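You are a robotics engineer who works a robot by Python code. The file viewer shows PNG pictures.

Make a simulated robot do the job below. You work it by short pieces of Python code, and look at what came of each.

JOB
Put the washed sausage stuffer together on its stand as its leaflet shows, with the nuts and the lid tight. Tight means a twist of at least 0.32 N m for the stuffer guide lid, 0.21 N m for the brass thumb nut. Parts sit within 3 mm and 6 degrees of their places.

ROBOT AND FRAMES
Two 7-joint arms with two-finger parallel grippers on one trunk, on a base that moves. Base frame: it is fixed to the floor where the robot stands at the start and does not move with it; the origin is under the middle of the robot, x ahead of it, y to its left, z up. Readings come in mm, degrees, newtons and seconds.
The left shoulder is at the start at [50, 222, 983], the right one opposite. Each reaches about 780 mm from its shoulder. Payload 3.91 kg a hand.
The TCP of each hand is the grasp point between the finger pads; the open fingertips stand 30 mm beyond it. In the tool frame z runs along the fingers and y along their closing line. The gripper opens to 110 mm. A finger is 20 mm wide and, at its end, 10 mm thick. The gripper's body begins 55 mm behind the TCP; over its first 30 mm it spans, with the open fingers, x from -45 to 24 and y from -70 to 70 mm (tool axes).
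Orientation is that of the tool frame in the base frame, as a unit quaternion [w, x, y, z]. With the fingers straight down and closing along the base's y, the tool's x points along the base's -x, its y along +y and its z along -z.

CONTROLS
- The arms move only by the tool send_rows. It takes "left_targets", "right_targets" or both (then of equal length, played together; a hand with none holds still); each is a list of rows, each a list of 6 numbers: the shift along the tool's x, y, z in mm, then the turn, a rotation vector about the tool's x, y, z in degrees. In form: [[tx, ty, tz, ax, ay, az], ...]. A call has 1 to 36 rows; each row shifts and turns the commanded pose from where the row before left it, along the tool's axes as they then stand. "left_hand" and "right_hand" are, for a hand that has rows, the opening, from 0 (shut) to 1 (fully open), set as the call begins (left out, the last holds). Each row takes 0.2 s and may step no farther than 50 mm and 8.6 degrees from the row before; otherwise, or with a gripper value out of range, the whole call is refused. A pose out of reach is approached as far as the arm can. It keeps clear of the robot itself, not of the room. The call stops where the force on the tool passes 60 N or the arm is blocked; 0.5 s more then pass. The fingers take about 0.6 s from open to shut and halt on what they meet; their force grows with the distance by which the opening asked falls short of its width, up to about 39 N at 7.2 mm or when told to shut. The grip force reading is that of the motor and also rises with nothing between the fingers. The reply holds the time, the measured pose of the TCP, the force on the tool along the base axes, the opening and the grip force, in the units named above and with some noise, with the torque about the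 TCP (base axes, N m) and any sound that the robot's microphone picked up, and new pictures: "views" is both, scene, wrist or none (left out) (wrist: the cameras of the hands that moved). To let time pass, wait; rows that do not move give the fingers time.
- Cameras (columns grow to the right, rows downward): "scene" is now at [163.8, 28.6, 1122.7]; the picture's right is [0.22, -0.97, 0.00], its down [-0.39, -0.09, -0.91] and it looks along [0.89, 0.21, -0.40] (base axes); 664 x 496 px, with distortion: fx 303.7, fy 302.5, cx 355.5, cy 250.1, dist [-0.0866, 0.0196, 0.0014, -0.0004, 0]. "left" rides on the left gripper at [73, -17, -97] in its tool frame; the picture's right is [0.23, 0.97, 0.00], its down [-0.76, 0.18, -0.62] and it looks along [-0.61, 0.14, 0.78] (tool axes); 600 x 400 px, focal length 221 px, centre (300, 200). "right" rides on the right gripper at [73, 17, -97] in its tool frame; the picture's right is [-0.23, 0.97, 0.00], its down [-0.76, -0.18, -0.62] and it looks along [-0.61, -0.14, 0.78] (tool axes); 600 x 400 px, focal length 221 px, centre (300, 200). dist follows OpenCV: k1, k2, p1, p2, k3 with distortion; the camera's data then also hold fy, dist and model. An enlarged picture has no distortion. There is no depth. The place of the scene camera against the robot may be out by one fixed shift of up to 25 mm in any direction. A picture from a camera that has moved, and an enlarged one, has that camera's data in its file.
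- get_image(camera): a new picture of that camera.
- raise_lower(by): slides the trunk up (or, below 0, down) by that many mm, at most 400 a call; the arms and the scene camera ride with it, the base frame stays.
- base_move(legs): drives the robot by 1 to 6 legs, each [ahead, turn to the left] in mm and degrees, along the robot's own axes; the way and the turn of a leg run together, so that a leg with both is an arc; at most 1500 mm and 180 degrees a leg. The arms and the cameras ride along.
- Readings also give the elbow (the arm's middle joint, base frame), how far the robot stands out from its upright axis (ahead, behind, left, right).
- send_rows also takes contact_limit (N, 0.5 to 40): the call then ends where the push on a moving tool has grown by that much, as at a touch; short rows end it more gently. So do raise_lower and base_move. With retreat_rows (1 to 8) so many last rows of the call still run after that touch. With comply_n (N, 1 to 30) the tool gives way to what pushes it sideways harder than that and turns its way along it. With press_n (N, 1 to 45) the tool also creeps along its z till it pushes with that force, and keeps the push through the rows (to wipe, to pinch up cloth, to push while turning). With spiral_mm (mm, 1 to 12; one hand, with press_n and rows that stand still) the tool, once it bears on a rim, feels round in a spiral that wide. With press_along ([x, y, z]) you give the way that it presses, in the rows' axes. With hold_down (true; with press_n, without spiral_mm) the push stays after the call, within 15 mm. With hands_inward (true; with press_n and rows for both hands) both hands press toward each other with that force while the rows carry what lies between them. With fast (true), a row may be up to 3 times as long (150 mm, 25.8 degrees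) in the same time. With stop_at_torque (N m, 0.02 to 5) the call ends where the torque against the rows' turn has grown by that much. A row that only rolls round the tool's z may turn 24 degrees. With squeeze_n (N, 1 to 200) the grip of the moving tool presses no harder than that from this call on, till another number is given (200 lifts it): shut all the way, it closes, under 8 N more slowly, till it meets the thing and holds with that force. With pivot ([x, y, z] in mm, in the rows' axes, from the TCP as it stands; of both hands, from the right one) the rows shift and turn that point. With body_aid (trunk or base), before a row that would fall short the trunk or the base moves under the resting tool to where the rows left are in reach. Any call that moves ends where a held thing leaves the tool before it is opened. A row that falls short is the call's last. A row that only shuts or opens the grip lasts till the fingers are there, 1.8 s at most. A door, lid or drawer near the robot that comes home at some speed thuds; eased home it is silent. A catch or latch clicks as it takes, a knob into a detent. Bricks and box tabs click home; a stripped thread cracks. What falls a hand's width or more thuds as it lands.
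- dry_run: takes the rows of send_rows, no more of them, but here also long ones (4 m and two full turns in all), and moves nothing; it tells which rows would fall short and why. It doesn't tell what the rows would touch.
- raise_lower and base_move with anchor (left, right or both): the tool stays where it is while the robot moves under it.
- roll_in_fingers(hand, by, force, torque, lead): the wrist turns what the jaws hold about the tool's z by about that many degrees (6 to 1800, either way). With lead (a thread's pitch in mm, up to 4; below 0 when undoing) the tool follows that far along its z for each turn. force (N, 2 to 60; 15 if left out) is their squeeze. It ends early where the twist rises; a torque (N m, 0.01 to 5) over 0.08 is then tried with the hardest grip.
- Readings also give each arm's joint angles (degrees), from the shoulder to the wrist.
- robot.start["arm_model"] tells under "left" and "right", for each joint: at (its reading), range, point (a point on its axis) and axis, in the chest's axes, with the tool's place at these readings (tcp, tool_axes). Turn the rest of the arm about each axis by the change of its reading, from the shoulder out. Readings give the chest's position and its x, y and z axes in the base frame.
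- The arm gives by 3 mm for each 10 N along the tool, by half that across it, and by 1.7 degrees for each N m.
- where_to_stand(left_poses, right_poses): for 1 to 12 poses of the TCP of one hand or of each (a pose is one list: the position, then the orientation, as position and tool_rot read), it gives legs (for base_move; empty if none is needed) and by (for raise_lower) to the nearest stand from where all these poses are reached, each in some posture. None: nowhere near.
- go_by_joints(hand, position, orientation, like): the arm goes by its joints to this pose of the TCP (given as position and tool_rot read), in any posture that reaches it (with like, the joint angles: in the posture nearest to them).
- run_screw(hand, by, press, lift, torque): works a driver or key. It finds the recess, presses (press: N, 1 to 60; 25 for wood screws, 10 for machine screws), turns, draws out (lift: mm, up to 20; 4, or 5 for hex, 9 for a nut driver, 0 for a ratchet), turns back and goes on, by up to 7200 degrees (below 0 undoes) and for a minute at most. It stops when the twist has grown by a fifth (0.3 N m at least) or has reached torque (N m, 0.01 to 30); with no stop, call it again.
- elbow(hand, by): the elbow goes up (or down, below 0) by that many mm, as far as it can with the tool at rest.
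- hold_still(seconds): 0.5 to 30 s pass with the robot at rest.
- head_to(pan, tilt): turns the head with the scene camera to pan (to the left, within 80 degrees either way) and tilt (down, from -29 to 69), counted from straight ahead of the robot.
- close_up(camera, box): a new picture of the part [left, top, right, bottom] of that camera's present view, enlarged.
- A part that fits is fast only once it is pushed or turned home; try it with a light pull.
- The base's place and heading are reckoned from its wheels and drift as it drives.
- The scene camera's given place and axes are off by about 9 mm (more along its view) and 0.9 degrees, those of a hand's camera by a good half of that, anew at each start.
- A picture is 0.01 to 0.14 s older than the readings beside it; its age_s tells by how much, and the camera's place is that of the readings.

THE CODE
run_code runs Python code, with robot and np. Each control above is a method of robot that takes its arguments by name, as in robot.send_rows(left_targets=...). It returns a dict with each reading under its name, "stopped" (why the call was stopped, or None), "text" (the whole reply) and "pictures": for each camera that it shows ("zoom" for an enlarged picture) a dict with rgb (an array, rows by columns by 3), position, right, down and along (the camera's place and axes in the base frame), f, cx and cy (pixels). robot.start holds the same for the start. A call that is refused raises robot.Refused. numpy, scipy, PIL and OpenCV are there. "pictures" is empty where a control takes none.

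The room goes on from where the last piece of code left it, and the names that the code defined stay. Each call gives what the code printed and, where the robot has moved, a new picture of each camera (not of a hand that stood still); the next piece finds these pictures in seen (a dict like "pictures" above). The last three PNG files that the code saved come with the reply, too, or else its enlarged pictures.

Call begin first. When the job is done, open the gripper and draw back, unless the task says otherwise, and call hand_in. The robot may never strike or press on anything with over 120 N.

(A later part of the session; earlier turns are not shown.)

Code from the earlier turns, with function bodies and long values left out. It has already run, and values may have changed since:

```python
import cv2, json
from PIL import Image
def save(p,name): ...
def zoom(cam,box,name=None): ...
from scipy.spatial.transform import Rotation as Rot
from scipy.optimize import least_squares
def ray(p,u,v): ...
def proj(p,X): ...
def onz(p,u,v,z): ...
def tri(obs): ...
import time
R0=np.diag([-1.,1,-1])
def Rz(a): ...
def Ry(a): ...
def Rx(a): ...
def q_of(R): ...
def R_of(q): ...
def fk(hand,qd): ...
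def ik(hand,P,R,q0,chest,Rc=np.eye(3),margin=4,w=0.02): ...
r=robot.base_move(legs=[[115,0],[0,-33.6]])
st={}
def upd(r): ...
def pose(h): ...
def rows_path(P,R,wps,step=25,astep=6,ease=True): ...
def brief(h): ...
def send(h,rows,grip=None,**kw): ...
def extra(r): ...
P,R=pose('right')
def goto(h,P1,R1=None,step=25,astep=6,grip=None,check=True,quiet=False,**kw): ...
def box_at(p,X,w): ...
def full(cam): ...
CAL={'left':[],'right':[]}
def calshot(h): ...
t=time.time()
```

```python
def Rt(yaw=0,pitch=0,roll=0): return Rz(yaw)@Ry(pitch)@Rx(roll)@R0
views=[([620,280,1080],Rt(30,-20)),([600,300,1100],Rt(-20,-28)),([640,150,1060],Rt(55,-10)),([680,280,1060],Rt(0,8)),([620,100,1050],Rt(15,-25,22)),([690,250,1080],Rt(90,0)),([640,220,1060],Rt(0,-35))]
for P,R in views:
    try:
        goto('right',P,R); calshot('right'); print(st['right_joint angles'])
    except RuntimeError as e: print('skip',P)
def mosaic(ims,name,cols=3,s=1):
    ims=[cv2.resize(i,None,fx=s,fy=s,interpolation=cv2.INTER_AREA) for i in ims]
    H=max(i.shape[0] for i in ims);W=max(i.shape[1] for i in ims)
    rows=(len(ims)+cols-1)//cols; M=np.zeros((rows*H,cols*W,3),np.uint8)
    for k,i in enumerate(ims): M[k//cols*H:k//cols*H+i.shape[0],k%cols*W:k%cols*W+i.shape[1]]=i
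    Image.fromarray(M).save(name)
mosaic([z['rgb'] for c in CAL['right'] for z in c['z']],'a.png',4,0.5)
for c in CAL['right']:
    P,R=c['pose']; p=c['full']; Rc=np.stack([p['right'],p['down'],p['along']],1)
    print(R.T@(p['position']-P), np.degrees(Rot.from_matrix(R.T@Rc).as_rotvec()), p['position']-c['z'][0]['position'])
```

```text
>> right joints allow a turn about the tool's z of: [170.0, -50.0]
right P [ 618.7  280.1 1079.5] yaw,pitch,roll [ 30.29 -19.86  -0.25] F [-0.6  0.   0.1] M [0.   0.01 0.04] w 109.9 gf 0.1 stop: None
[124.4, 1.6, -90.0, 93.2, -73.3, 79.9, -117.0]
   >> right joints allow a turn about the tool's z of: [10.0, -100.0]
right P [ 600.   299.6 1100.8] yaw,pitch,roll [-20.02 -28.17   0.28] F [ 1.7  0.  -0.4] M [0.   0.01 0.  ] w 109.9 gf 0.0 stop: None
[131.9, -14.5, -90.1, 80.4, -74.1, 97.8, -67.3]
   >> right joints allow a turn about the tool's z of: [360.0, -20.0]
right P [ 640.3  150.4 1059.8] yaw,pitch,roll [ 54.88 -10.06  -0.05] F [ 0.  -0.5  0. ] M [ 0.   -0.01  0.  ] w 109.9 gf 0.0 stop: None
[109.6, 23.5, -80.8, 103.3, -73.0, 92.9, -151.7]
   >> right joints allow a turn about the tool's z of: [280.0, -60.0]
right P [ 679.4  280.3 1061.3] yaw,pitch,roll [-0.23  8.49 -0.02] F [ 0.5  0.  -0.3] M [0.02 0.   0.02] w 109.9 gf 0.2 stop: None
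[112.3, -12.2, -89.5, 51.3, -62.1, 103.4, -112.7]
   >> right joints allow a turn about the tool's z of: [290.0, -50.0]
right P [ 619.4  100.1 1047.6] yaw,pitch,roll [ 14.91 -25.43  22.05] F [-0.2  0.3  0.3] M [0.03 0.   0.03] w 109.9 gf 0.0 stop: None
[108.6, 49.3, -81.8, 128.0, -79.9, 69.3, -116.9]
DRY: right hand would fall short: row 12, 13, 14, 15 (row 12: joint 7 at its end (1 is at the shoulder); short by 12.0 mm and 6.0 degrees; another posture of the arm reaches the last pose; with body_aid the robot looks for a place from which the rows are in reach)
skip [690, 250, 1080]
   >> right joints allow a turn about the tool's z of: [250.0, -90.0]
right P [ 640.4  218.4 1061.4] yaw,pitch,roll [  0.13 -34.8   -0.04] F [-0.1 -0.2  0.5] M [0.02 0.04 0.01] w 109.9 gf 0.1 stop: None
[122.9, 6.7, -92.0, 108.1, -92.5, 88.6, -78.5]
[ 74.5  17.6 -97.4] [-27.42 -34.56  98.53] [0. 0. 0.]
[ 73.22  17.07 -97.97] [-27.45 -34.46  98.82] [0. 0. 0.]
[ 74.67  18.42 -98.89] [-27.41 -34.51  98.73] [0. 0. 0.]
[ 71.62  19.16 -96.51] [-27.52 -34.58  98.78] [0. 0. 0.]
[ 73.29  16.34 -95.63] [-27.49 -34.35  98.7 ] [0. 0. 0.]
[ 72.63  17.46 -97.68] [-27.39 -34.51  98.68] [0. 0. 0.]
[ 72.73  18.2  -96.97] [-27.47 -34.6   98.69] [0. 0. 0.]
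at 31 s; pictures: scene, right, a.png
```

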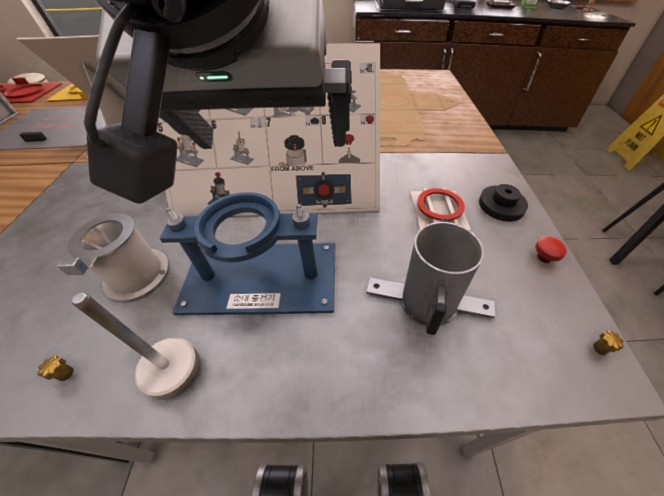

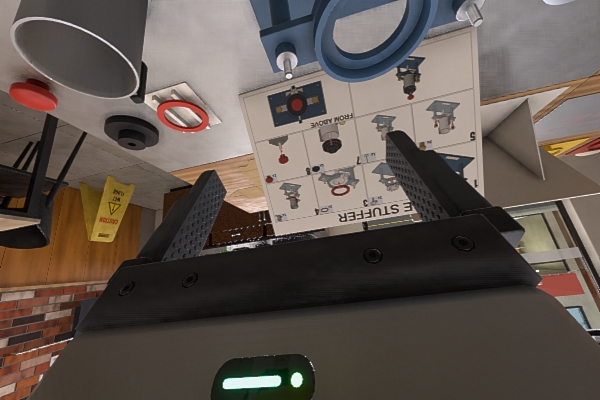

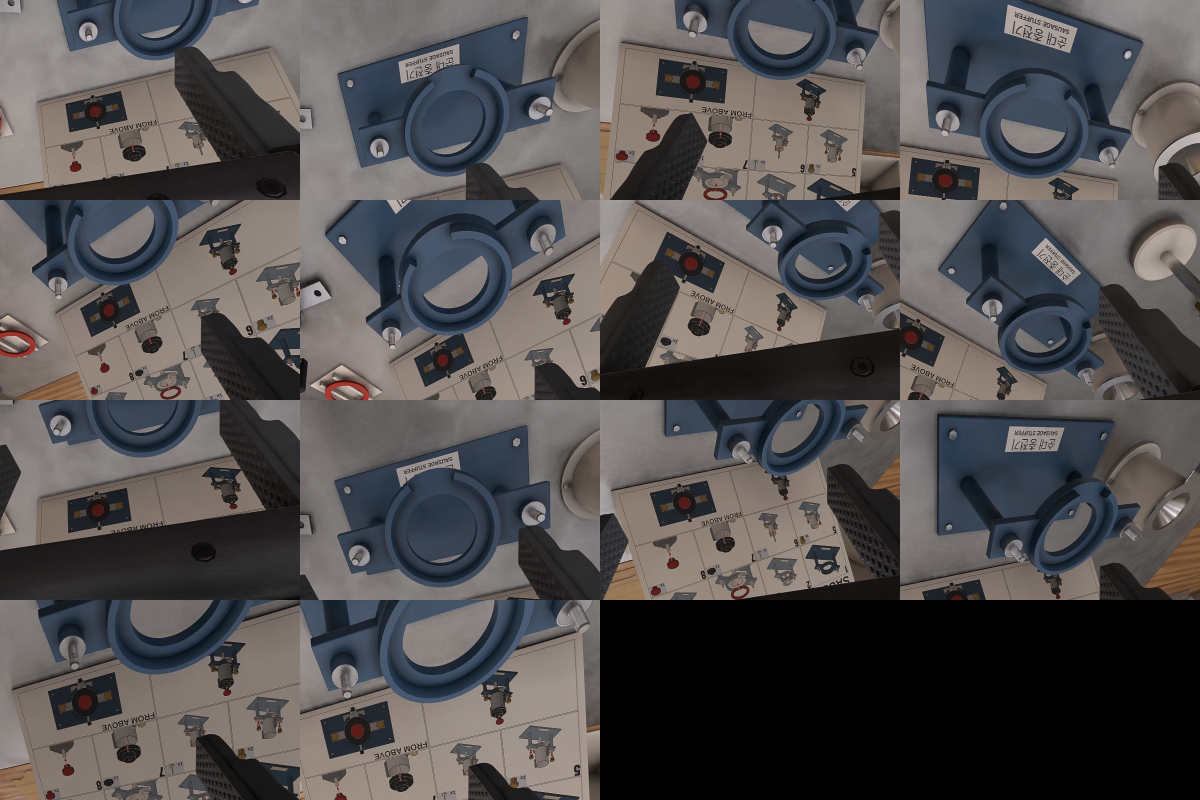

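```python
for i in range(6):
    r=upd(robot.hold_still(seconds=0.5)); p=full('right')
    print(r['right_position'],r['right_tool_rot'],p['position'],p['along']*100, r['right_joint angles'],r['chest position'])
for i in range(3):
    r=send('right',[[0]*6],views='wrist'); p=r['pictures']['right']
    print(r['right_position'],r['right_tool_rot'],p['position'],p['along']*100)
```

```text
[640.1, 218.7, 1061.4] [0.299, -0.002, 0.954, 0.001] [ 523.5  236.9 1098.8] [ 94.56 -13.81 -29.46] [122.9, 6.7, -91.9, 108.2, -92.6, 88.5, -78.6] [257.8, 169.3, 1082.9]
[640.1, 218.7, 1061.4] [0.299, -0.003, 0.954, 0.001] [ 523.6  236.8 1098.8] [ 94.56 -13.8  -29.48] [122.8, 6.7, -91.9, 108.2, -92.6, 88.5, -78.6] [257.8, 169.3, 1082.9]
[640.1, 218.6, 1061.4] [0.299, -0.003, 0.954, 0.001] [ 523.6  236.8 1098.8] [ 94.55 -13.81 -29.48] [122.9, 6.7, -91.9, 108.2, -92.6, 88.5, -78.6] [257.8, 169.3, 1082.9]
[640.1, 218.7, 1061.4] [0.299, -0.003, 0.954, 0.001] [ 523.6  236.8 1098.8] [ 94.56 -13.81 -29.47] [122.9, 6.7, -91.9, 108.2, -92.6, 88.5, -78.6] [257.8, 169.3, 1082.9]
[640.1, 218.7, 1061.4] [0.299, -0.003, 0.954, 0.001] [ 523.6  236.9 1098.8] [ 94.56 -13.8  -29.48] [122.9, 6.7, -91.9, 108.2, -92.6, 88.5, -78.6] [257.8, 169.3, 1082.9]
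[640.1, 218.7, 1061.4] [0.299, -0.003, 0.954, 0.001] [ 523.6  236.9 1098.8] [ 94.56 -13.8  -29.47] [122.9, 6.7, -91.9, 108.2, -92.6, 88.5, -78.6] [257.8, 169.3, 1082.9]
[640.1, 218.7, 1061.4] [0.299, -0.003, 0.954, 0.001] [ 523.6  236.9 1098.8] [ 94.56 -13.8  -29.47]
[640.1, 218.7, 1061.4] [0.299, -0.003, 0.954, 0.001] [ 523.6  236.9 1098.8] [ 94.56 -13.8  -29.48]
[640.1, 218.7, 1061.4] [0.299, -0.003, 0.954, 0.001] [ 523.6  236.9 1098.8] [ 94.56 -13.81 -29.47]
at 35 s; pictures: scene
```

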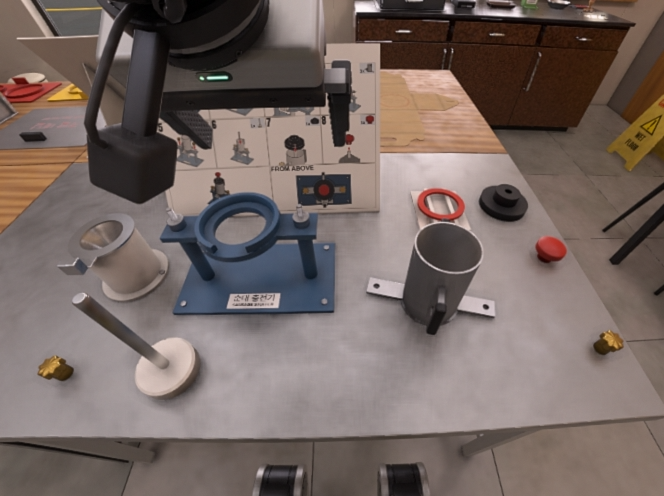

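```python
print(CAL['right'][-1]['full']['position'],CAL['right'][-1]['pose'][0])
def settle(s=1.0): return upd(robot.hold_still(seconds=s))
def calshot(h):
    settle(1.0)
    p=full(h); out=[]
    for X in ([830,290,860],[680,320,800]):
        out.append(zoom(h,box_at(p,X,240)))
    CAL[h].append(dict(pose=pose(h),full=p,z=out))
    P,R=pose(h); Rc=np.stack([p['right'],p['down'],p['along']],1)
    print('   settled',P,R.T@(p['position']-P), np.degrees(Rot.from_matrix(R.T@Rc).as_rotvec()),st['chest position'])
OLD=CAL['right']; CAL['right']=[]
calshot('right')
views=[([620,100,1050],Rt(15,-25,22)),([640,150,1060],Rt(55,-10)),([650,250,1060],Rt(60,-5,-10)),([620,280,1080],Rt(30,-20)),([600,300,1100],Rt(-20,-28)),([680,300,1060],Rt(-30,0)),([680,280,1060],Rt(0,8)),([640,280,1030],Rt(0,-10)),([660,200,1120],R0)]
for P,R in views:
    try:
        goto('right',P,R); calshot('right')
    except RuntimeError as e: print('skip',P)
```

```text
[ 525.3  236.4 1099.5] [ 640.4  218.4 1061.4]
   settled [ 640.1  218.7 1061.4] [ 74.22  18.84 -97.14] [-27.38 -34.69  98.86] [257.8, 169.3, 1082.9]
   >> right joints allow a turn about the tool's z of: [290.0, -50.0]
right P [ 618.4  101.  1049.7] yaw,pitch,roll [ 14.69 -25.28  22.12] F [-0.4  0.3  0.5] M [ 0.01  0.04 -0.01] w 109.9 gf 0.2 stop: None
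   settled [ 618.6  101.  1049.7] [ 74.1   18.14 -98.21] [-27.44 -34.52  98.73] [257.8, 169.3, 1082.9]
   >> right joints allow a turn about the tool's z of: [360.0, -20.0]
right P [ 641.   150.1 1059. ] yaw,pitch,roll [55.1  -9.91  0.39] F [-0.9  0.5 -0.1] M [ 0.03  0.01 -0.03] w 109.9 gf 0.0 stop: None
   settled [ 641.   149.9 1058.7] [ 72.72  18.36 -96.78] [-27.35 -34.58  98.61] [257.5, 168.5, 1083.9]
   >> right joints allow a turn about the tool's z of: [300.0, -20.0]
right P [ 650.9  248.8 1060.4] yaw,pitch,roll [ 60.21  -4.77 -10.33] F [ 0.1 -0.6  0.1] M [-0.01  0.01  0.04] w 109.9 gf 0.1 stop: None
   settled [ 650.7  248.6 1060.4] [ 71.46  18.3  -98.46] [-27.57 -34.57  98.68] [257.5, 168.5, 1083.4]
   >> right joints allow a turn about the tool's z of: [240.0, -50.0]
right P [ 621.1  282.8 1079.5] yaw,pitch,roll [ 30.19 -20.19  -0.32] F [ 0.1 -0.4  0.1] M [-0.01 -0.05  0.02] w 109.9 gf 0.0 stop: None
   settled [ 621.   282.8 1079.5] [ 74.27  18.23 -95.99] [-27.49 -34.53  98.9 ] [257.5, 168.5, 1083.4]
   >> right joints allow a turn about the tool's z of: [0.0, -100.0]
right P [ 599.7  298.3 1098.2] yaw,pitch,roll [-20.6  -27.95   0.26] F [-0.6  0.2  0.1] M [-0.01 -0.02  0.02] w 109.9 gf 0.0 stop: None
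   settled [ 599.8  298.2 1098.2] [ 75.15  18.4  -99.14] [-27.49 -34.67  98.69] [257.1, 168.4, 1081.5]
   >> right joints allow a turn about the tool's z of: [250.0, -90.0]
right P [ 677.7  300.2 1059.7] yaw,pitch,roll [-30.02  -0.39  -0.13] F [-0.5  0.  -0.1] M [0.01 0.01 0.  ] w 109.9 gf 0.1 stop: None
   settled [ 678.1  299.9 1059.8] [ 74.37  18.03 -97.04] [-27.31 -34.63  98.85] [257.1, 168.4, 1081.5]
   >> right joints allow a turn about the tool's z of: [300.0, -60.0]
right P [ 680.1  281.  1061.5] yaw,pitch,roll [0.03 8.49 0.46] F [ 1.  -0.6  0.2] M [0.   0.01 0.03] w 109.9 gf 0.1 stop: None
   settled [ 680.   281.2 1061.6] [ 72.7   16.16 -97.13] [-27.41 -34.54  98.55] [257.1, 168.4, 1081.5]
   >> right joints allow a turn about the tool's z of: [270.0, -80.0]
right P [ 640.3  279.2 1028.1] yaw,pitch,roll [  0.24 -10.21  -0.14] F [-0.2  0.2  0.5] M [ 0.02  0.   -0.03] w 109.9 gf 0.1 stop: None
   settled [ 640.8  279.1 1028.3] [ 73.24  17.84 -98.81] [-27.31 -34.45  98.9 ] [258.1, 170.0, 1082.7]
   >> right joints allow a turn about the tool's z of: [300.0, -70.0]
right P [ 659.5  198.6 1120.7] yaw,pitch,roll [ 0.46 -0.    0.11] F [0.8 0.2 0.1] M [-0.01  0.03 -0.03] w 109.9 gf 0.0 stop: None
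   settled [ 659.7  198.6 1120.8] [ 73.63  17.8  -98.14] [-27.56 -34.48  98.68] [258.1, 170.0, 1082.7]
at 63 s; pictures: scene, right, 136_zoom.png, 141_zoom.png, 142_zoom.png
```

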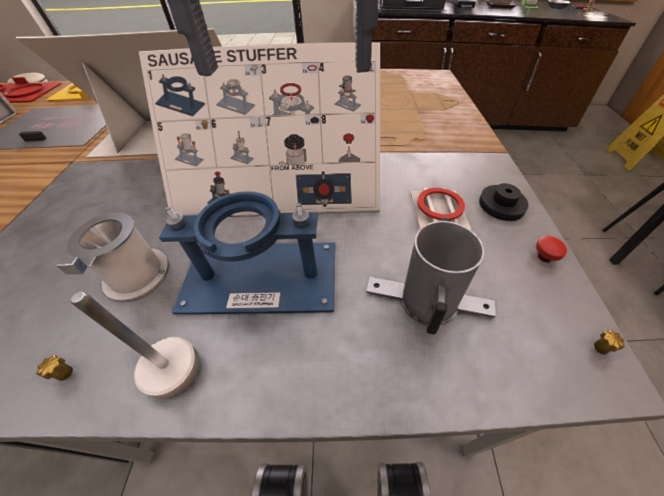

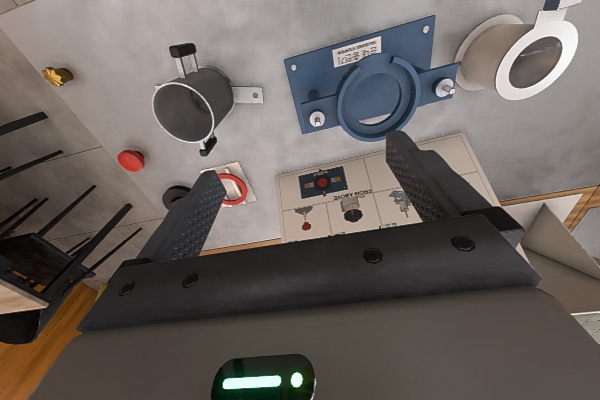

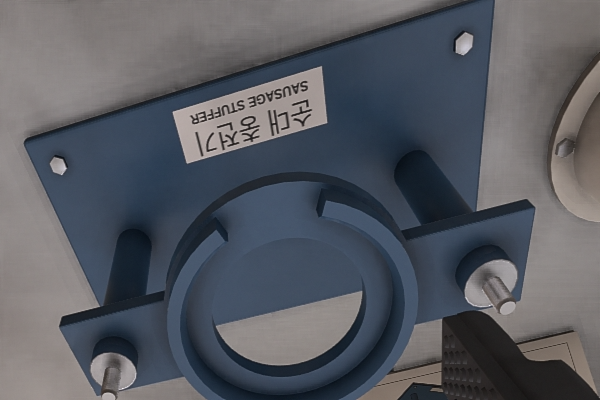

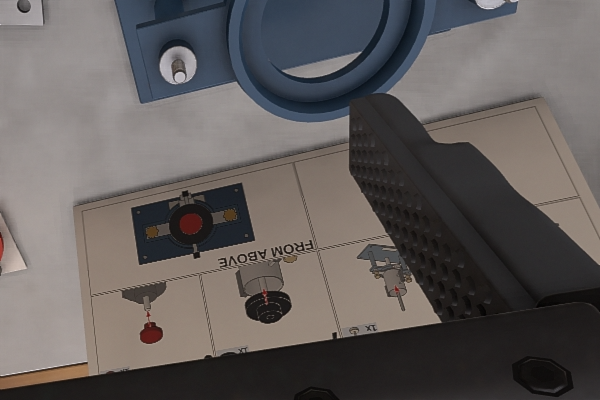

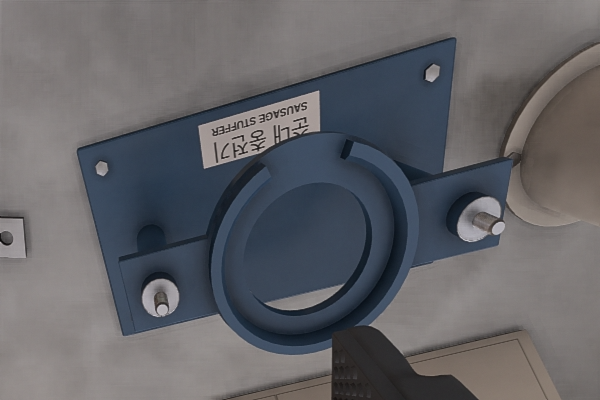

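```python
goto('right',[600,-60,1120],R0)
views=[([640,480,1120],Rt(0,-10)),([660,330,1100],R0),([620,330,1080],Rt(-30,-20)),([600,300,1100],Rt(20,-28)),([640,450,1070],Rt(-55,-10)),([620,500,1060],Rt(-15,-25,-22)),([680,330,1060],Rt(0,8)),([680,300,1060],Rt(35,0)),([660,360,1060],Rt(-70,-5,10)),([640,330,1040],Rt(0,-10)),([640,380,1070],Rt(0,-30))]
for P,R in views:
    try:
        goto('left',P,R); calshot('left')
    except RuntimeError as e: print('skip',P)
mosaic([z['rgb'] for c in CAL['left'] for z in c['z']],'a.png',4,0.5)
```

```text
>> right joints allow a turn about the tool's z of: [310.0, -50.0]
right P [ 599.4  -58.3 1119.5] yaw,pitch,roll [-0.23 -0.34  0.  ] F [ 0.  -0.5 -0.8] M [-0.03  0.03 -0.01] w 109.9 gf 0.1 stop: None
   >> left joints allow a turn about the tool's z of: [210.0, -150.0]
left P [ 639.3  478.6 1118.4] yaw,pitch,roll [  0.  -10.1   0. ] F [ 0.4 -0.4 -0.4] M [0.01 0.   0.02] w 110.1 gf 0.1 stop: None
   settled [ 639.3  478.9 1118.4] [ 72.57 -17.1  -97.84] [-32.59 -25.85  73.76] [257.5, 168.7, 1082.7]
   >> left joints allow a turn about the tool's z of: [230.0, -120.0]
left P [ 661.5  331.  1102.1] yaw,pitch,roll [ 0.34  0.11 -0.11] F [-0.3  0.2  0.6] M [0.   0.   0.01] w 110.1 gf 0.1 stop: None
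   settled [ 661.2  330.8 1102.2] [ 73.46 -17.09 -96.49] [-32.57 -25.83  73.89] [257.5, 168.7, 1082.9]
   >> left joints allow a turn about the tool's z of: [210.0, -150.0]
left P [ 618.9  329.3 1080.1] yaw,pitch,roll [-30.27 -20.     0.16] F [0.6 0.3 0. ] M [-0.03 -0.02  0.03] w 110.1 gf 0.1 stop: None
   settled [ 619.2  329.6 1080.2] [ 72.04 -17.42 -97.42] [-32.57 -25.88  73.82] [257.5, 168.7, 1082.9]
   >> left joints allow a turn about the tool's z of: [280.0, -70.0]
left P [ 600.   300.8 1098.9] yaw,pitch,roll [ 19.78 -28.1    0.16] F [0.3 0.2 0.3] M [0.01 0.01 0.02] w 110.1 gf 0.0 stop: None
   settled [ 599.9  300.8 1099. ] [ 72.58 -17.68 -98.82] [-32.46 -25.68  73.79] [256.9, 169.0, 1085.1]
   >> left joints allow a turn about the tool's z of: [160.0, -210.0]
left P [ 640.5  449.6 1069.3] yaw,pitch,roll [-54.9  -10.36   0.21] F [ 0.  -0.2 -1.1] M [-0.02  0.01 -0.03] w 110.1 gf 0.2 stop: None
   settled [ 640.4  449.4 1070.5] [ 74.39 -17.8  -96.85] [-32.66 -25.8   73.77] [257.6, 168.8, 1083.8]
   >> left joints allow a turn about the tool's z of: [180.0, -160.0]
left P [ 618.7  501.4 1059.4] yaw,pitch,roll [-15.01 -24.64 -22.22] F [-0.6  0.2  0.3] M [-0.01  0.03  0.01] w 110.1 gf 0.1 stop: None
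   settled [ 618.9  501.3 1059.4] [ 71.84 -16.78 -98.3 ] [-32.49 -25.87  73.92] [257.6, 168.8, 1083.8]
   >> left joints allow a turn about the tool's z of: [230.0, -120.0]
left P [ 680.6  327.6 1058.8] yaw,pitch,roll [ 0.11  7.68 -0.11] F [0.1 0.1 0.2] M [0. 0. 0.] w 110.1 gf 0.0 stop: None
   settled [ 680.9  327.5 1059. ] [ 73.79 -15.87 -98.72] [-32.57 -25.71  73.75] [257.6, 168.8, 1084.1]
   >> left joints allow a turn about the tool's z of: [270.0, -70.0]
left P [ 679.7  300.1 1062.5] yaw,pitch,roll [35.17  0.01  0.36] F [-0.5  0.2  0.5] M [ 0.   -0.03  0.02] w 110.1 gf 0.0 stop: None
   settled [ 679.8  300.4 1062.2] [ 71.3  -15.17 -95.79] [-32.58 -25.67  73.78] [257.6, 168.8, 1084.2]
   >> left joints allow a turn about the tool's z of: [160.0, -190.0]
left P [ 659.6  360.3 1058.6] yaw,pitch,roll [-70.14  -4.9   10.02] F [0.5 0.  0. ] M [ 0.01 -0.01  0.02] w 110.1 gf 0.1 stop: None
   settled [ 659.6  360.3 1058.8] [ 74.17 -17.38 -99.12] [-32.51 -25.83  73.82] [257.6, 168.8, 1083.9]
   >> left joints allow a turn about the tool's z of: [240.0, -110.0]
left P [ 640.1  328.6 1041.5] yaw,pitch,roll [ -0.13 -10.1    0.13] F [ 1.   0.  -0.3] M [0.02 0.   0.01] w 110.1 gf 0.0 stop: None
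   settled [ 640.1  328.9 1041.6] [ 72.12 -15.84 -97.19] [-32.61 -25.75  73.74] [257.7, 168.4, 1085.8]
   >> left joints allow a turn about the tool's z of: [240.0, -100.0]
left P [ 639.4  382.3 1069.1] yaw,pitch,roll [  0.29 -30.02  -0.2 ] F [-1.4 -0.6  0.2] M [ 0.01 -0.01  0.01] w 110.1 gf 0.0 stop: None
   settled [ 639.6  382.3 1069.1] [ 72.96 -17.57 -96.7 ] [-32.55 -25.73  73.73] [257.2, 168.3, 1084.2]
at 105 s; pictures: scene, right, left, a.png
```

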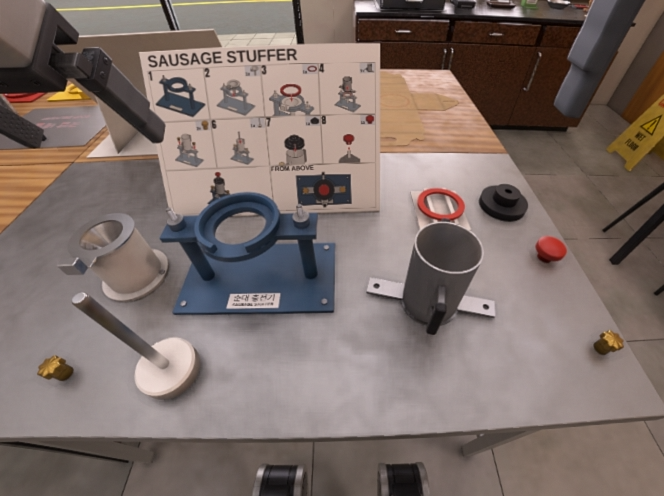

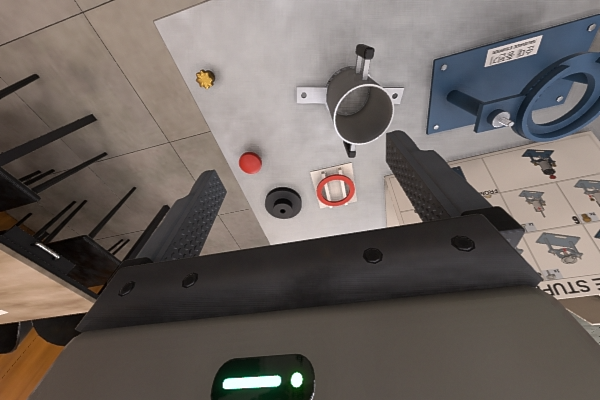

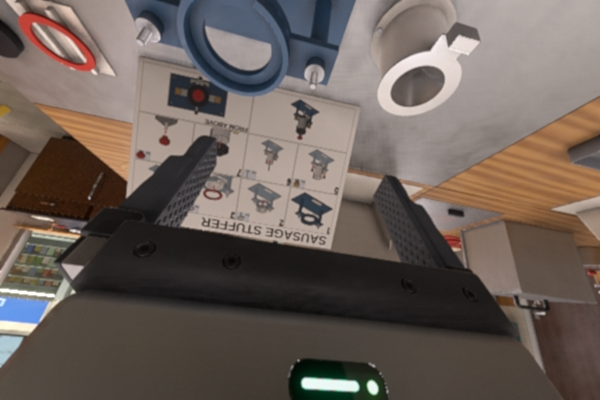

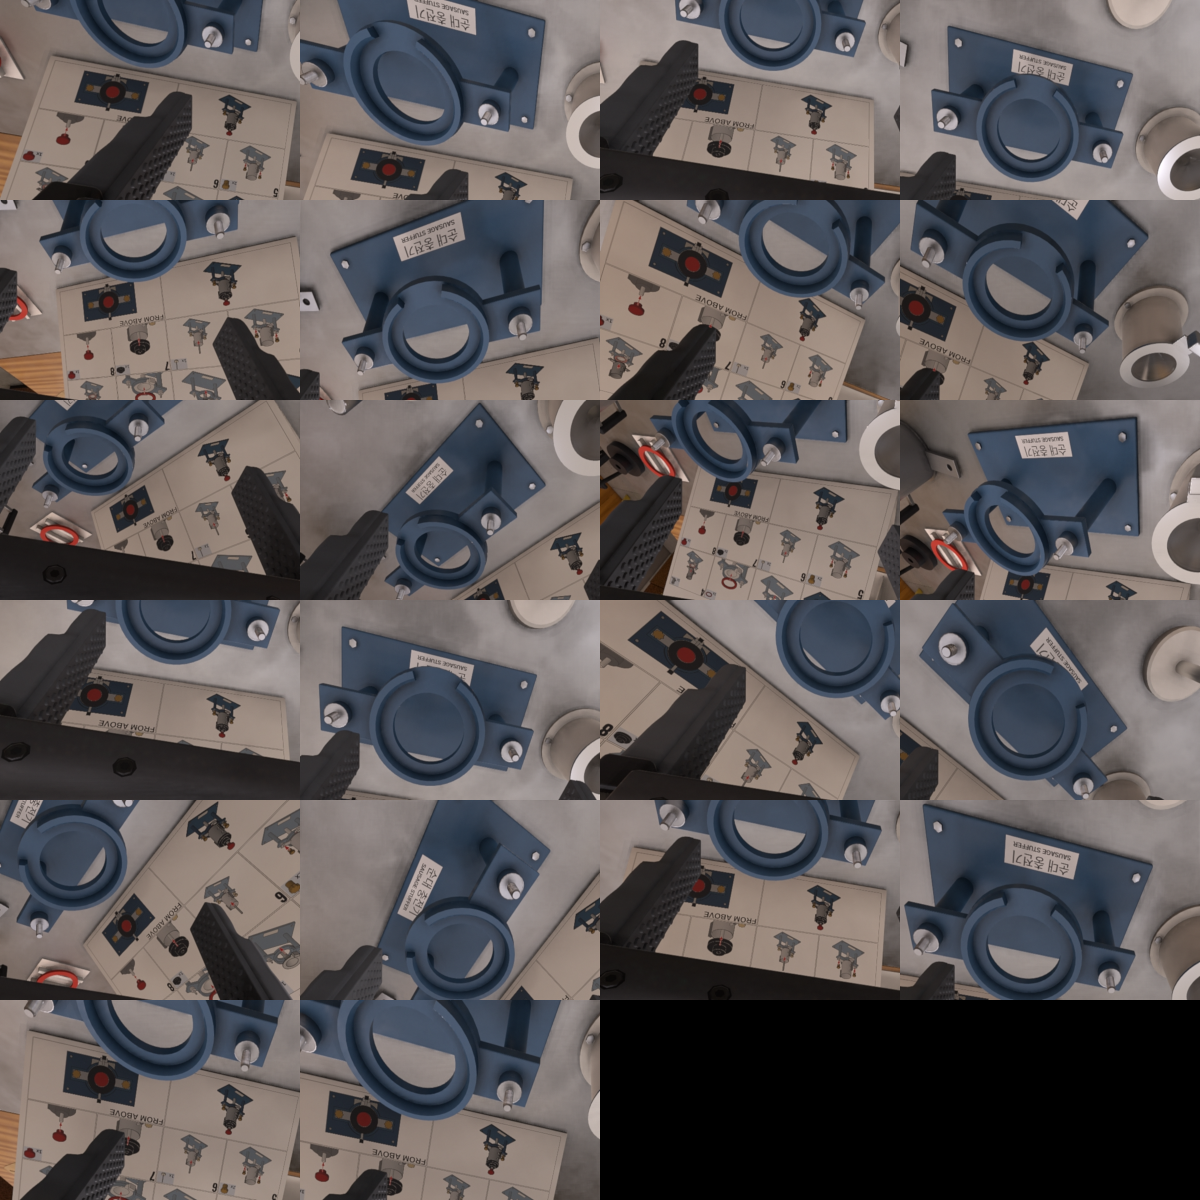

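```python
t0=time.time()
def Rc_of(p):
    M=np.stack([p['right'],p['down'],p['along']],1); U,_,Vt=np.linalg.svd(M); return U@Vt
sift=cv2.SIFT_create(contrastThreshold=0.02)
def feats(zs):
    xy=[];de=[];fs=[]
    for z in zs:
        g=cv2.cvtColor(z['rgb'],cv2.COLOR_RGB2GRAY)
        k,d=sift.detectAndCompute(g,None)
        if d is None: continue
        pts=np.array([kk.pt for kk in k])+0.25; sz=np.array([kk.size for kk in k])
        n=(pts-[z['cx'],z['cy']])/z['f']
        ok=sz<14
        # skip the part already covered by earlier tiles
        for z2 in zs:
            if z2 is z: break
            q=n*z2['f']+[z2['cx'],z2['cy']]; H,W=z2['rgb'].shape[:2]
            ok&=~((q[:,0]>8)&(q[:,0]<W-8)&(q[:,1]>8)&(q[:,1]<H-8))
        d=np.sqrt(d/d.sum(1,keepdims=True))
        xy.append(n[ok]);de.append(d[ok]);fs.append(np.full(ok.sum(),z['f']))
    return np.vstack(xy),np.vstack(de).astype(np.float32),np.concatenate(fs)
V=[]
for h in('right','left'):
    for c in CAL[h]: V.append(dict(h=h,C=np.array(c['full']['position']),R=Rc_of(c['full']),pose=c['pose'],zs=c['z']))
for c in OLD: V.append(dict(h='right',C=np.array(c['full']['position']),R=Rc_of(c['full']),pose=c['pose'],zs=c['z']))
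for v in V: v['xy'],v['de'],v['f']=feats(v['zs'])
print([len(v['xy']) for v in V])
bf=cv2.BFMatcher()
def dirs(v,idx):
    d=np.c_[v['xy'][idx],np.ones(len(idx))]@v['R'].T; return d/np.linalg.norm(d,axis=1,keepdims=True)
def pairmatch(a,b,tol):
    m=bf.knnMatch(a['de'],b['de'],k=2)
    m=np.array([(x.queryIdx,x.trainIdx) for x,y in m if x.distance<0.75*y.distance])
    if len(m)==0: return m
    d1=dirs(a,m[:,0]);d2=dirs(b,m[:,1]);w=a['C']-b['C']
    bb=(d1*d2).sum(1);dd=d1@w;ee=d2@w;den=1-bb*bb+1e-9
    s=(bb*ee-dd)/den;t=(ee-bb*dd)/den
    X1=a['C']+d1*s[:,None];X2=b['C']+d2*t[:,None];X=(X1+X2)/2
    ok=(np.linalg.norm(X1-X2,axis=1)<tol)&(X[:,0]>560)&(X[:,0]<1000)&(X[:,1]>50)&(X[:,1]<600)&(X[:,2]>720)&(X[:,2]<1050)&(s>150)&(t>150)
    return m[ok]
par={}
def find(x):
    while par.setdefault(x,x)!=x:
        par[x]=par[par[x]]; x=par[x]
    return x
for i in range(len(V)):
    for j in range(i):
        if np.linalg.norm(V[i]['C']-V[j]['C'])<25: continue
        for a,b in pairmatch(V[i],V[j],10): par[find((i,a))]=find((j,b))
T={}
for x in list(par): T.setdefault(find(x),[]).append(x)
tracks=[]
for t in T.values():
    vs=[a for a,b in t]
    t=[x for x in t if vs.count(x[0])==1]
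    if len(t)>=4: tracks.append(t)
print(len(tracks),sum(map(len,tracks)),time.time()-t0)
print(np.bincount([a for t in tracks for a,b in t]))
```

```text
[901, 1107, 814, 1080, 910, 873, 611, 508, 934, 633, 1229, 1055, 1537, 1121, 920, 1591, 812, 721, 1149, 1169, 1319, 617, 895, 879, 765, 515, 1066, 912]
916 7106 25.881678342819214
[250 245 167 234 338 277 182 133 237 141 317 316 464 318 264 340 219 176 343 387 327 160 297 251 159 100 239 225]
at 105 s; pictures: none, as the robot has not moved
```

```python
import scipy.sparse as sp, scipy.sparse.linalg as spl
MOUNT={}
for h in('left','right'):
    vs=[v for v in V if v['h']==h]
    t=np.mean([v['pose'][1].T@(v['C']-v['pose'][0]) for v in vs],0)
    Rm=Rot.from_matrix([v['pose'][1].T@v['R'] for v in vs]).mean().as_matrix()
    MOUNT[h]=(t,Rm); print(h,t,Rm.T)
def avgR(A,B,w=0.5): return A@Rot.from_rotvec(Rot.from_matrix(A.T@B).as_rotvec()*w).as_matrix()
for v in V:
    t,Rm=MOUNT[v['h']]; P,R=v['pose']
    v['Cm']=(v['C']+P+R@t)/2; v['Rm']=avgR(v['R'],R@Rm,0.35)
def skew(v):
    z=np.zeros(len(v)); return np.stack([np.stack([z,-v[:,2],v[:,1]],1),np.stack([v[:,2],z,-v[:,0]],1),np.stack([-v[:,1],v[:,0],z],1)],1)
ov=np.array([a for t in tracks for a,b in t]); op=np.array([k for k,t in enumerate(tracks) for _ in t])
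oxy=np.array([V[a]['xy'][b] for t in tracks for a,b in t]); of=np.array([V[a]['f'][b] for t in tracks for a,b in t])
Cs=np.array([v['Cm'] for v in V]); Rs=np.array([v['Rm'] for v in V])
X=[]
for t in tracks:
    A=np.zeros((3,3));b=np.zeros(3)
    for a,i in t:
        d=dirs(V[a],[i])[0];M=np.eye(3)-np.outer(d,d);A+=M;b+=M@V[a]['C']
    X.append(np.linalg.solve(A,b))
X=np.array(X); HE={'left':np.zeros(6),'right':np.zeros(6)}
nv=len(V);npt=len(X);hi={'left':0,'right':1}
for it in range(25):
    c=np.einsum('nji,nj->ni',Rs[ov],X[op]-Cs[ov])
    res=(c[:,:2]/c[:,2:]-oxy)*of[:,None]; e=np.linalg.norm(res,axis=1)
    sc_=max(0.6,6*0.7**it); w=1/np.sqrt(1+(e/sc_)**2)/0.5
    Jp=np.zeros((len(c),2,3));Jp[:,0,0]=Jp[:,1,1]=1/c[:,2];Jp[:,:,2]=-c[:,:2]/c[:,2:]**2;Jp*=(of*w)[:,None,None]
    JX=Jp@Rs[ov].transpose(0,2,1); JR=Jp@skew(c); n=len(c)
    J=np.concatenate([JR,-JX,JX],2)
    cols=np.concatenate([ov[:,None]*6+np.arange(6),nv*6+12+op[:,None]*3+np.arange(3)],1)
    Jm=sp.csr_matrix((J.ravel(),(np.repeat(np.arange(2*n),9),np.repeat(cols[:,None,:],2,1).ravel())),shape=(2*n,nv*6+12+npt*3))
    rr=(res*w[:,None]).ravel()
    Pj=np.zeros((nv*6+12,nv*6+12));pr=np.zeros(nv*6+12);sr=np.radians(0.08);sp_=0.55
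    for i,v in enumerate(V):
        he=HE[v['h']];k=nv*6+hi[v['h']]*6
        pr[i*6:i*6+3]=(Rot.from_matrix(v['Rm'].T@Rs[i]).as_rotvec()-he[:3])/sr
        pr[i*6+3:i*6+6]=(Cs[i]-v['Cm']-v['Rm']@he[3:])/sp_
        Pj[i*6:i*6+3,i*6:i*6+3]=np.eye(3)/sr;Pj[i*6:i*6+3,k:k+3]=-np.eye(3)/sr
        Pj[i*6+3:i*6+6,i*6+3:i*6+6]=np.eye(3)/sp_;Pj[i*6+3:i*6+6,k+3:k+6]=-v['Rm']/sp_
    s0=np.tile([0.01]*3+[5]*3,2);Pj[nv*6:,nv*6:]=np.diag(1/s0);pr[nv*6:]=np.r_[HE['left'],HE['right']]/s0
    Jm=sp.vstack([Jm,sp.hstack([sp.csr_matrix(Pj),sp.csr_matrix((nv*6+12,npt*3))])]).tocsc()
    Hh=(Jm.T@Jm+1e-4*sp.eye(Jm.shape[1])).tocsc(); lu=spl.splu(Hh); dx=-lu.solve(Jm.T@np.r_[rr,pr])
    for i in range(nv): Rs[i]=Rs[i]@Rot.from_rotvec(dx[i*6:i*6+3]).as_matrix();Cs[i]+=dx[i*6+3:i*6+6]
    HE['left']+=dx[nv*6:nv*6+6];HE['right']+=dx[nv*6+6:nv*6+12];X+=dx[nv*6+12:].reshape(-1,3)
print('median err',np.median(e),np.mean(e<1))
for h in HE: print(h,np.degrees(HE[h][:3]),HE[h][3:])
print('sd',[round(float(np.sqrt(lu.solve(np.eye(1,Hh.shape[0],nv*6+k)[0])[nv*6+k])),4) for k in range(12)])
for i,v in enumerate(V):
    he=HE[v['h']];t,Rm=MOUNT[v['h']];P,R=v['pose']
    print(v['h'],np.degrees(pr[i*6:i*6+3]*sr),'cam',Cs[i]-v['C']-v['Rm']@he[3:],'tcp',Cs[i]-(P+R@t)-v['Rm']@he[3:])
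```

```text
left [ 72.84 -16.88 -97.57] [[ 0.23  0.97 -0.  ]
 [-0.76  0.18 -0.62]
 [-0.61  0.14  0.78]]
right [ 73.44  17.9  -97.52] [[-0.23  0.97 -0.  ]
 [-0.76 -0.18 -0.62]
 [-0.61 -0.14  0.78]]
median err 0.2612190748508702 0.8231072333239516
left [ 0.3   0.29 -0.22] [-1.77  0.26 -2.71]
right [-0.18 -0.19 -0.17] [ 0.65  1.95 -0.61]
sd [0.0007, 0.0009, 0.0009, 0.3445, 0.4357, 0.5929, 0.0007, 0.0009, 0.0009, 0.3317, 0.4191, 0.5805]
right [-0.    0.   -0.01] cam [ 0.73 -0.5  -0.13] tcp [ 0.31  0.44 -0.89]
right [-0.02 -0.02  0.  ] cam [ 1.01 -0.32 -0.47] tcp [ 0.15 -0.59 -0.09]
right [-0.   -0.06 -0.  ] cam [ 0.1  -0.25  0.34] tcp [ 0.2   0.7  -0.26]
right [0.06 0.01 0.04] cam [-0.37 -1.22 -0.83] tcp [0.09 0.72 0.19]
right [ 0.02 -0.03 -0.03] cam [-0.56 -0.47  1.06] tcp [-0.94 -0.32 -0.67]
right [-0.06  0.05  0.02] cam [ 1.11 -1.05  0.11] tcp [-0.85  0.21  0.74]
right [0.05 0.06 0.02] cam [ 0.66 -0.33  0.68] tcp [-0.07  0.24  0.19]
right [-0.06 -0.04 -0.02] cam [0.08 0.72 0.21] tcp [ 0.76 -1.03 -0.3 ]
right [ 0.04 -0.02 -0.  ] cam [ 0.    0.44 -0.27] tcp [-0.03  0.38  1.04]
right [0.01 0.02 0.01] cam [ 0.01  0.36 -0.02] tcp [-0.18  0.25  0.59]
left [-0.02  0.04  0.  ] cam [ 0.34 -0.28  0.22] tcp [ 0.56 -0.5   0.53]
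left [-0.   -0.03  0.04] cam [0.1  0.08 0.62] tcp [-0.52 -0.14 -0.47]
left [-0.07  0.01 -0.02] cam [-0.55  0.42 -0.36] tcp [-0.13 -0.45 -0.22]
left [0.02 0.01 0.05] cam [-0.09  0.64 -0.43] tcp [-0.16 -0.24  0.8 ]
left [ 0.05 -0.07 -0.04] cam [ 1.12 -0.48  0.66] tcp [-0.44  0.14 -0.33]
left [-0.01  0.03  0.02] cam [-0.64 -0.05 -0.1 ] tcp [0.08 0.14 0.9 ]
left [ 0.06  0.01 -0.03] cam [-0.09  0.2  -0.32] tcp [-0.88  1.21  0.95]
left [0.01 0.04 0.01] cam [ 0.03 -1.08  0.97] tcp [ 0.31  1.2  -0.81]
left [-0.03 -0.04  0.02] cam [ 0.49 -0.65 -1.5 ] tcp [-0.72  0.45 -0.18]
left [0.02 0.04 0.  ] cam [-0.25  0.03 -0.56] tcp [ 0.54  1.07 -0.8 ]
left [-0.03 -0.02 -0.05] cam [-0.23 -0.2   0.71] tcp [ 0.1  -0.89 -0.1 ]
right [-0.01 -0.02  0.02] cam [0.08 0.34 0.28] tcp [-0.98  0.04  0.16]
right [-0.01  0.    0.01] cam [0.18 0.64 0.17] tcp [ 0.65 -0.05  0.66]
right [-0.03 -0.05  0.03] cam [ 0.38 -0.7  -0.56] tcp [-1.07  0.38  0.07]
right [ 0.03  0.03 -0.04] cam [-0.23 -1.28 -0.07] tcp [-0.12  1.05 -0.75]
right [ 0.03  0.05 -0.02] cam [0.1  0.82 0.82] tcp [-0.04 -0.74 -1.07]
right [-0.06 -0.01 -0.04] cam [-0.39  0.32 -0.03] tcp [0.45 0.06 0.3 ]
right [ 0.01 -0.   -0.01] cam [-0.55 -0.09 -0.65] tcp [ 0.35  0.2  -0.7 ]
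at 105 s; pictures: none, as the robot has not moved
```

```python
def setcam(z,C,R):
    q=dict(z); q['position']=np.array(C); q['right'],q['down'],q['along']=R[:,0],R[:,1],R[:,2]; return q
for i,v in enumerate(V): v['cz']=[setcam(z,Cs[i],Rs[i]) for z in v['zs']]
good=e<1.0
cnt=np.bincount(op[good],minlength=npt)
MAPX=X.copy(); oi=np.array([b for t in tracks for a,b in t])
sel=good&(cnt[op]>=4)
MAPD=np.array([V[a]['de'][b] for a,b in zip(ov[sel],oi[sel])]); MAPI=op[sel]
def localize(zs,C0,R0_,sp_=0.5,sr_=0.08,gate=4,verbose=True):
    xy,de,f=feats(zs)
    m=bf.knnMatch(de,MAPD,k=8); pr=[]
    for ms in m:
        i0=MAPI[ms[0].trainIdx]; d2=[x.distance for x in ms if MAPI[x.trainIdx]!=i0]
        if ms[0].distance<0.42 and (not d2 or ms[0].distance<0.8*d2[0]): pr.append((ms[0].queryIdx,i0))
    if len(pr)<8: return C0,R0_,0
    pr=np.array(pr);x=xy[pr[:,0]];Xw=MAPX[pr[:,1]];ff=f[pr[:,0]]
    c=(Xw-C0)@R0_; ok=np.linalg.norm(c[:,:2]-x*c[:,2:],axis=1)<gate
    if ok.sum()<8: return C0,R0_,0
    x,Xw,ff=x[ok],Xw[ok],ff[ok]; p=np.zeros(6)
    def rs(p):
        c=(Xw-C0-p[3:])@(R0_@Rot.from_rotvec(np.radians(p[:3])).as_matrix())
        return (c[:,:2]-x*c[:,2:])/0.4
    for s in (30,10,3,1.5,1,1):
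        w=1/np.sqrt(1+(np.linalg.norm(rs(p),axis=1)/s)**2)
        p=least_squares(lambda p:np.r_[(rs(p)*w[:,None]).ravel(),p[:3]/sr_,p[3:]/sp_],p).x
    ee=np.linalg.norm(rs(p),axis=1)*0.4
    if verbose: print('   loc n',len(x),'inl',(ee<0.6).sum(),'med mm %.2f'%np.median(ee),'d',p)
    return C0+p[3:],R0_@Rot.from_rotvec(np.radians(p[:3])).as_matrix(),int((ee<0.6).sum())
goto('left',[620,600,1150],R0)
sp0=full('scene')
zs=[zoom('scene',b) for b in([140,40,400,235],[150,200,370,365])]
C,R,n=localize(zs,np.array(sp0['position']),Rc_of(sp0),30,2,60)
print(sp0['position'],C)
SC=dict(C=C,R=R,dC=C-sp0['position'],dR=Rc_of(sp0).T@R,z=sp0['position'][2])
def draw(p,pts=(),curves=(),name=None,s=1):
    im=np.ascontiguousarray(cv2.resize(p['rgb'],None,fx=s,fy=s,interpolation=cv2.INTER_CUBIC) if s!=1 else p['rgb'].copy())
    for cv in curves:
        uv=np.atleast_2d(proj(p,cv))*s-0.5
        for u,v in uv:
            if 0<=u<im.shape[1]-1 and 0<=v<im.shape[0]-1: im[int(round(v)),int(round(u))]=(0,255,0)
    for X_ in pts:
        u,v=proj(p,X_)*s-0.5
        if abs(u)<5000 and abs(v)<5000: cv2.drawMarker(im,(int(round(u)),int(round(v))),(255,0,255),cv2.MARKER_CROSS,9,1)
    if name: Image.fromarray(im).save(name)
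    return im
def circ(c,r,n=120,axis=None):
    a=np.linspace(0,2*np.pi,n,endpoint=False); P=np.stack([np.cos(a),np.sin(a),0*a],1)*r
    if axis is not None: P=P@Rot.align_vectors([axis],[[0,0,1]])[0].as_matrix().T
    return np.array(c)+P
a,b=V[8]['cz'][1],V[9]['cz'][1]
for n,u1,u2 in [('studR',(109,397),(162,311)),('studL',(508,307),(498,228)),('boltFR',(59,165),(101,168)),('boltFL',(464,44),(433,73)),('notchL',(323,191),(351,140)),('notchR',(218,219),(263,165))]:
    print(n,tri([(a,*u1),(b,*u2)]))
print(np.percentile(MAPX[(MAPX[:,0]<700)&(cnt>=4),2],[10,50,90]))
save(zs[1],'a.png')
```

```text
>> left joints allow a turn about the tool's z of: [180.0, -160.0]
left P [ 620.7  599.5 1151.8] yaw,pitch,roll [-0.11  0.11 -0.34] F [ 0.4  0.  -0.1] M [-0.01  0.    0.  ] w 110.1 gf 0.0 stop: None
   loc n 320 inl 247 med mm 0.26 d [  0.53   0.7    0.28   2.85 -21.96   5.19]
[ 399.   169.3 1169.1] [ 401.85  147.34 1174.29]
studR (array([700.1 , 215.2 , 915.17]), array([0.09, 0.09]))
studL (array([695.65, 388.28, 915.97]), array([0.08, 0.08]))
boltFR (array([644.8 , 189.93, 767.26]), array([0.32, 0.32]))
boltFL (array([639.75, 410.23, 772.2 ]), array([0.13, 0.13]))
notchL (array([644.75, 322.53, 889.51]), array([0.52, 0.52]))
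notchR (array([647.11, 279.95, 884.66]), array([0.06, 0.06]))
[767.43 767.9  768.57]
at 108 s; pictures: scene, left, a.png
```

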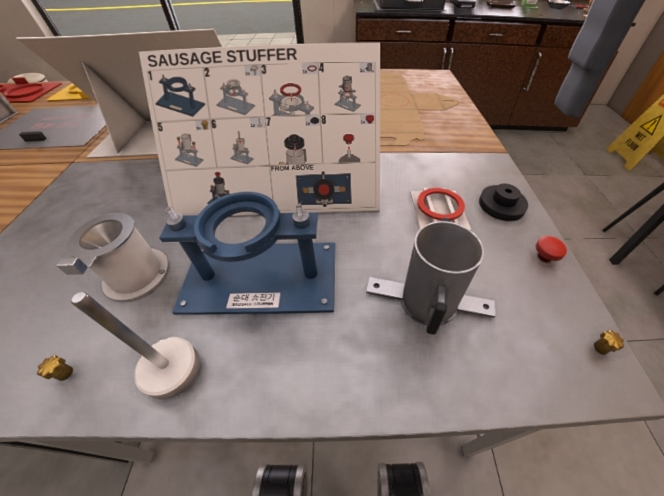

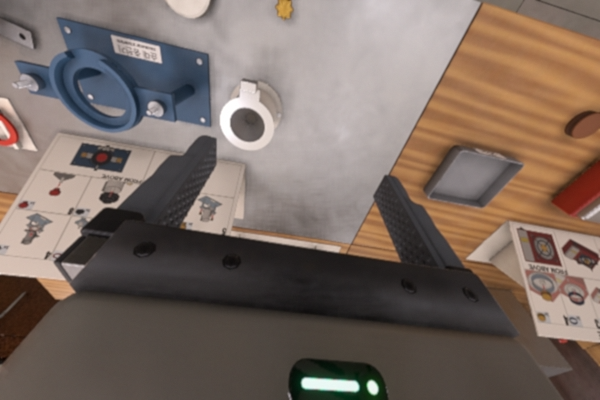

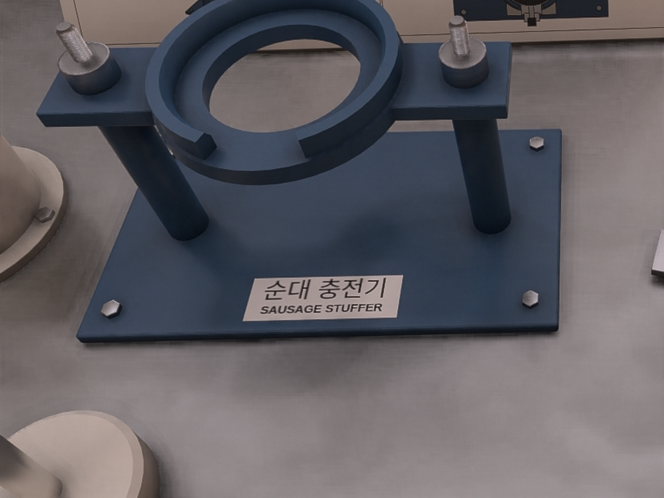

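```python
from scipy.ndimage import map_coordinates, gaussian_filter
def sprep(p):
    if 'sm' not in p: p['sm']=gaussian_filter(p['rgb'].astype(np.float32),(0.7,0.7,0))
    return p['sm']
def edges_along(p,pts,pts2,band_mm,thr=1.5):
    uv=np.atleast_2d(proj(p,pts)); t=np.atleast_2d(proj(p,pts2))-uv; t/=np.linalg.norm(t,axis=1,keepdims=True)+1e-9
    nrm=np.stack([-t[:,1],t[:,0]],1); dep=(pts-p['position'])@p['along']
    k=max(1.5,band_mm*p['f']/np.median(dep)); s=np.arange(-k-0.5,k+0.51,0.5)
    q=uv[:,None,:]+nrm[:,None,:]*s[None,:,None]-0.5; im=sprep(p);H,W=im.shape[:2]
    pr=np.stack([map_coordinates(im[:,:,c],[q[...,1],q[...,0]],order=1,mode='nearest') for c in range(3)],2)
    g=np.linalg.norm(pr[:,2:]-pr[:,:-2],axis=2); s=s[1:-1]; j=g.argmax(1); ii=np.arange(len(j))
    ok=(j>0)&(j<len(s)-1)&(g[ii,j]>thr)&(uv[:,0]>3)&(uv[:,0]<W-3)&(uv[:,1]>3)&(uv[:,1]<H-3)&(dep>20)
    j=np.clip(j,1,len(s)-2); a,b,c=g[ii,j-1],g[ii,j],g[ii,j+1]
    off=s[j]+0.5*0.5*(a-c)/(a-2*b+c-1e-9)
    return uv+nrm*off[:,None],nrm,ok,dep/p['f']
def fitmodel(views,model,x0,bands=(3,2,1.2,0.8),free=None,thr=1.5,vis=None,verbose=True):
    """model(x,view)->(pts,pts_next)"""
    x=np.array(x0,float); free=list(range(len(x))) if free is None else list(free)
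    for b in bands:
        ob=[]
        for p in views:
            a,a2=model(x,p); e_,n_,ok,sc=edges_along(p,a,a2,b,thr)
            if vis is not None: ok&=vis(a,p)
            ob.append((e_,n_,ok,sc))
        def f(y):
            xx=x.copy();xx[free]=y
            return np.concatenate([(((np.atleast_2d(proj(p,model(xx,p)[0]))-e_)*n_).sum(1)*sc)[ok] for p,(e_,n_,ok,sc) in zip(views,ob)])
        s=least_squares(f,x[free],loss='cauchy',f_scale=max(0.15,b/5)); x[free]=s.x
    if verbose: print('   fit',x,'n',len(s.fun),'inl',(abs(s.fun)<0.3).sum(),'med %.2f'%np.median(abs(s.fun)))
    return x
def circ_model(x,p,n=90):
    a=np.linspace(0,2*np.pi,n,endpoint=False)
    f=lambda a:np.stack([x[0]+x[3]*np.cos(a),x[1]+x[3]*np.sin(a),x[2]+0*a],1)
    return f(a),f(a+0.01)
def fitc(views,c,r,**kw): return fitmodel(views,circ_model,[*c,r],**kw)
def szoom(X,w,name=None):
    p=setcam(sp0,SC['C'],SC['R']); z=setcam(zoom('scene',box_at(p,X,w)),SC['C'],SC['R'])
    if name: save(z,name)
    return z
def ortho(p,c,z,half=60,s=5,grid=10):
    n=int(2*half*s); u=(np.arange(n)+0.5)/s-half
    Xg=np.stack([c[0]-u[:,None]+0*u[None,:],c[1]-u[None,:]+0*u[:,None],np.full((n,n),z)],2)
    uv=proj(p,Xg.reshape(-1,3)).reshape(n,n,2).astype(np.float32)-0.5
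    im=cv2.remap(p['rgb'],uv[...,0],uv[...,1],cv2.INTER_CUBIC)
    if grid:
        for ax in(0,1):
            for g in np.arange(np.ceil((c[ax]-half)/grid)*grid,c[ax]+half,grid):
                k=int(round((c[ax]+half-g)*s-0.5))
                if 0<=k<n:
                    if ax==0: im[k,::4]=(0,255,0); cv2.putText(im,'%d'%g,(0,k-2),0,0.35,(255,255,0),1)
                    else: im[::4,k]=(0,255,0); cv2.putText(im,'%d'%g,(k+1,10),0,0.35,(255,255,0),1)
    return im
SV=[V[i]['cz'][1] for i in (1,2,3,4,5,6,7,8,9,11,12,16,17,18,19)]
zst=szoom([698,302,890],170)
mosaic([ortho(p,[698,302],888,100,3) for p in (zst,V[7]['cz'][1],V[16]['cz'][1],V[3]['cz'][1])],'a.png',2)
```

```text
at 108 s; pictures: a.png
```

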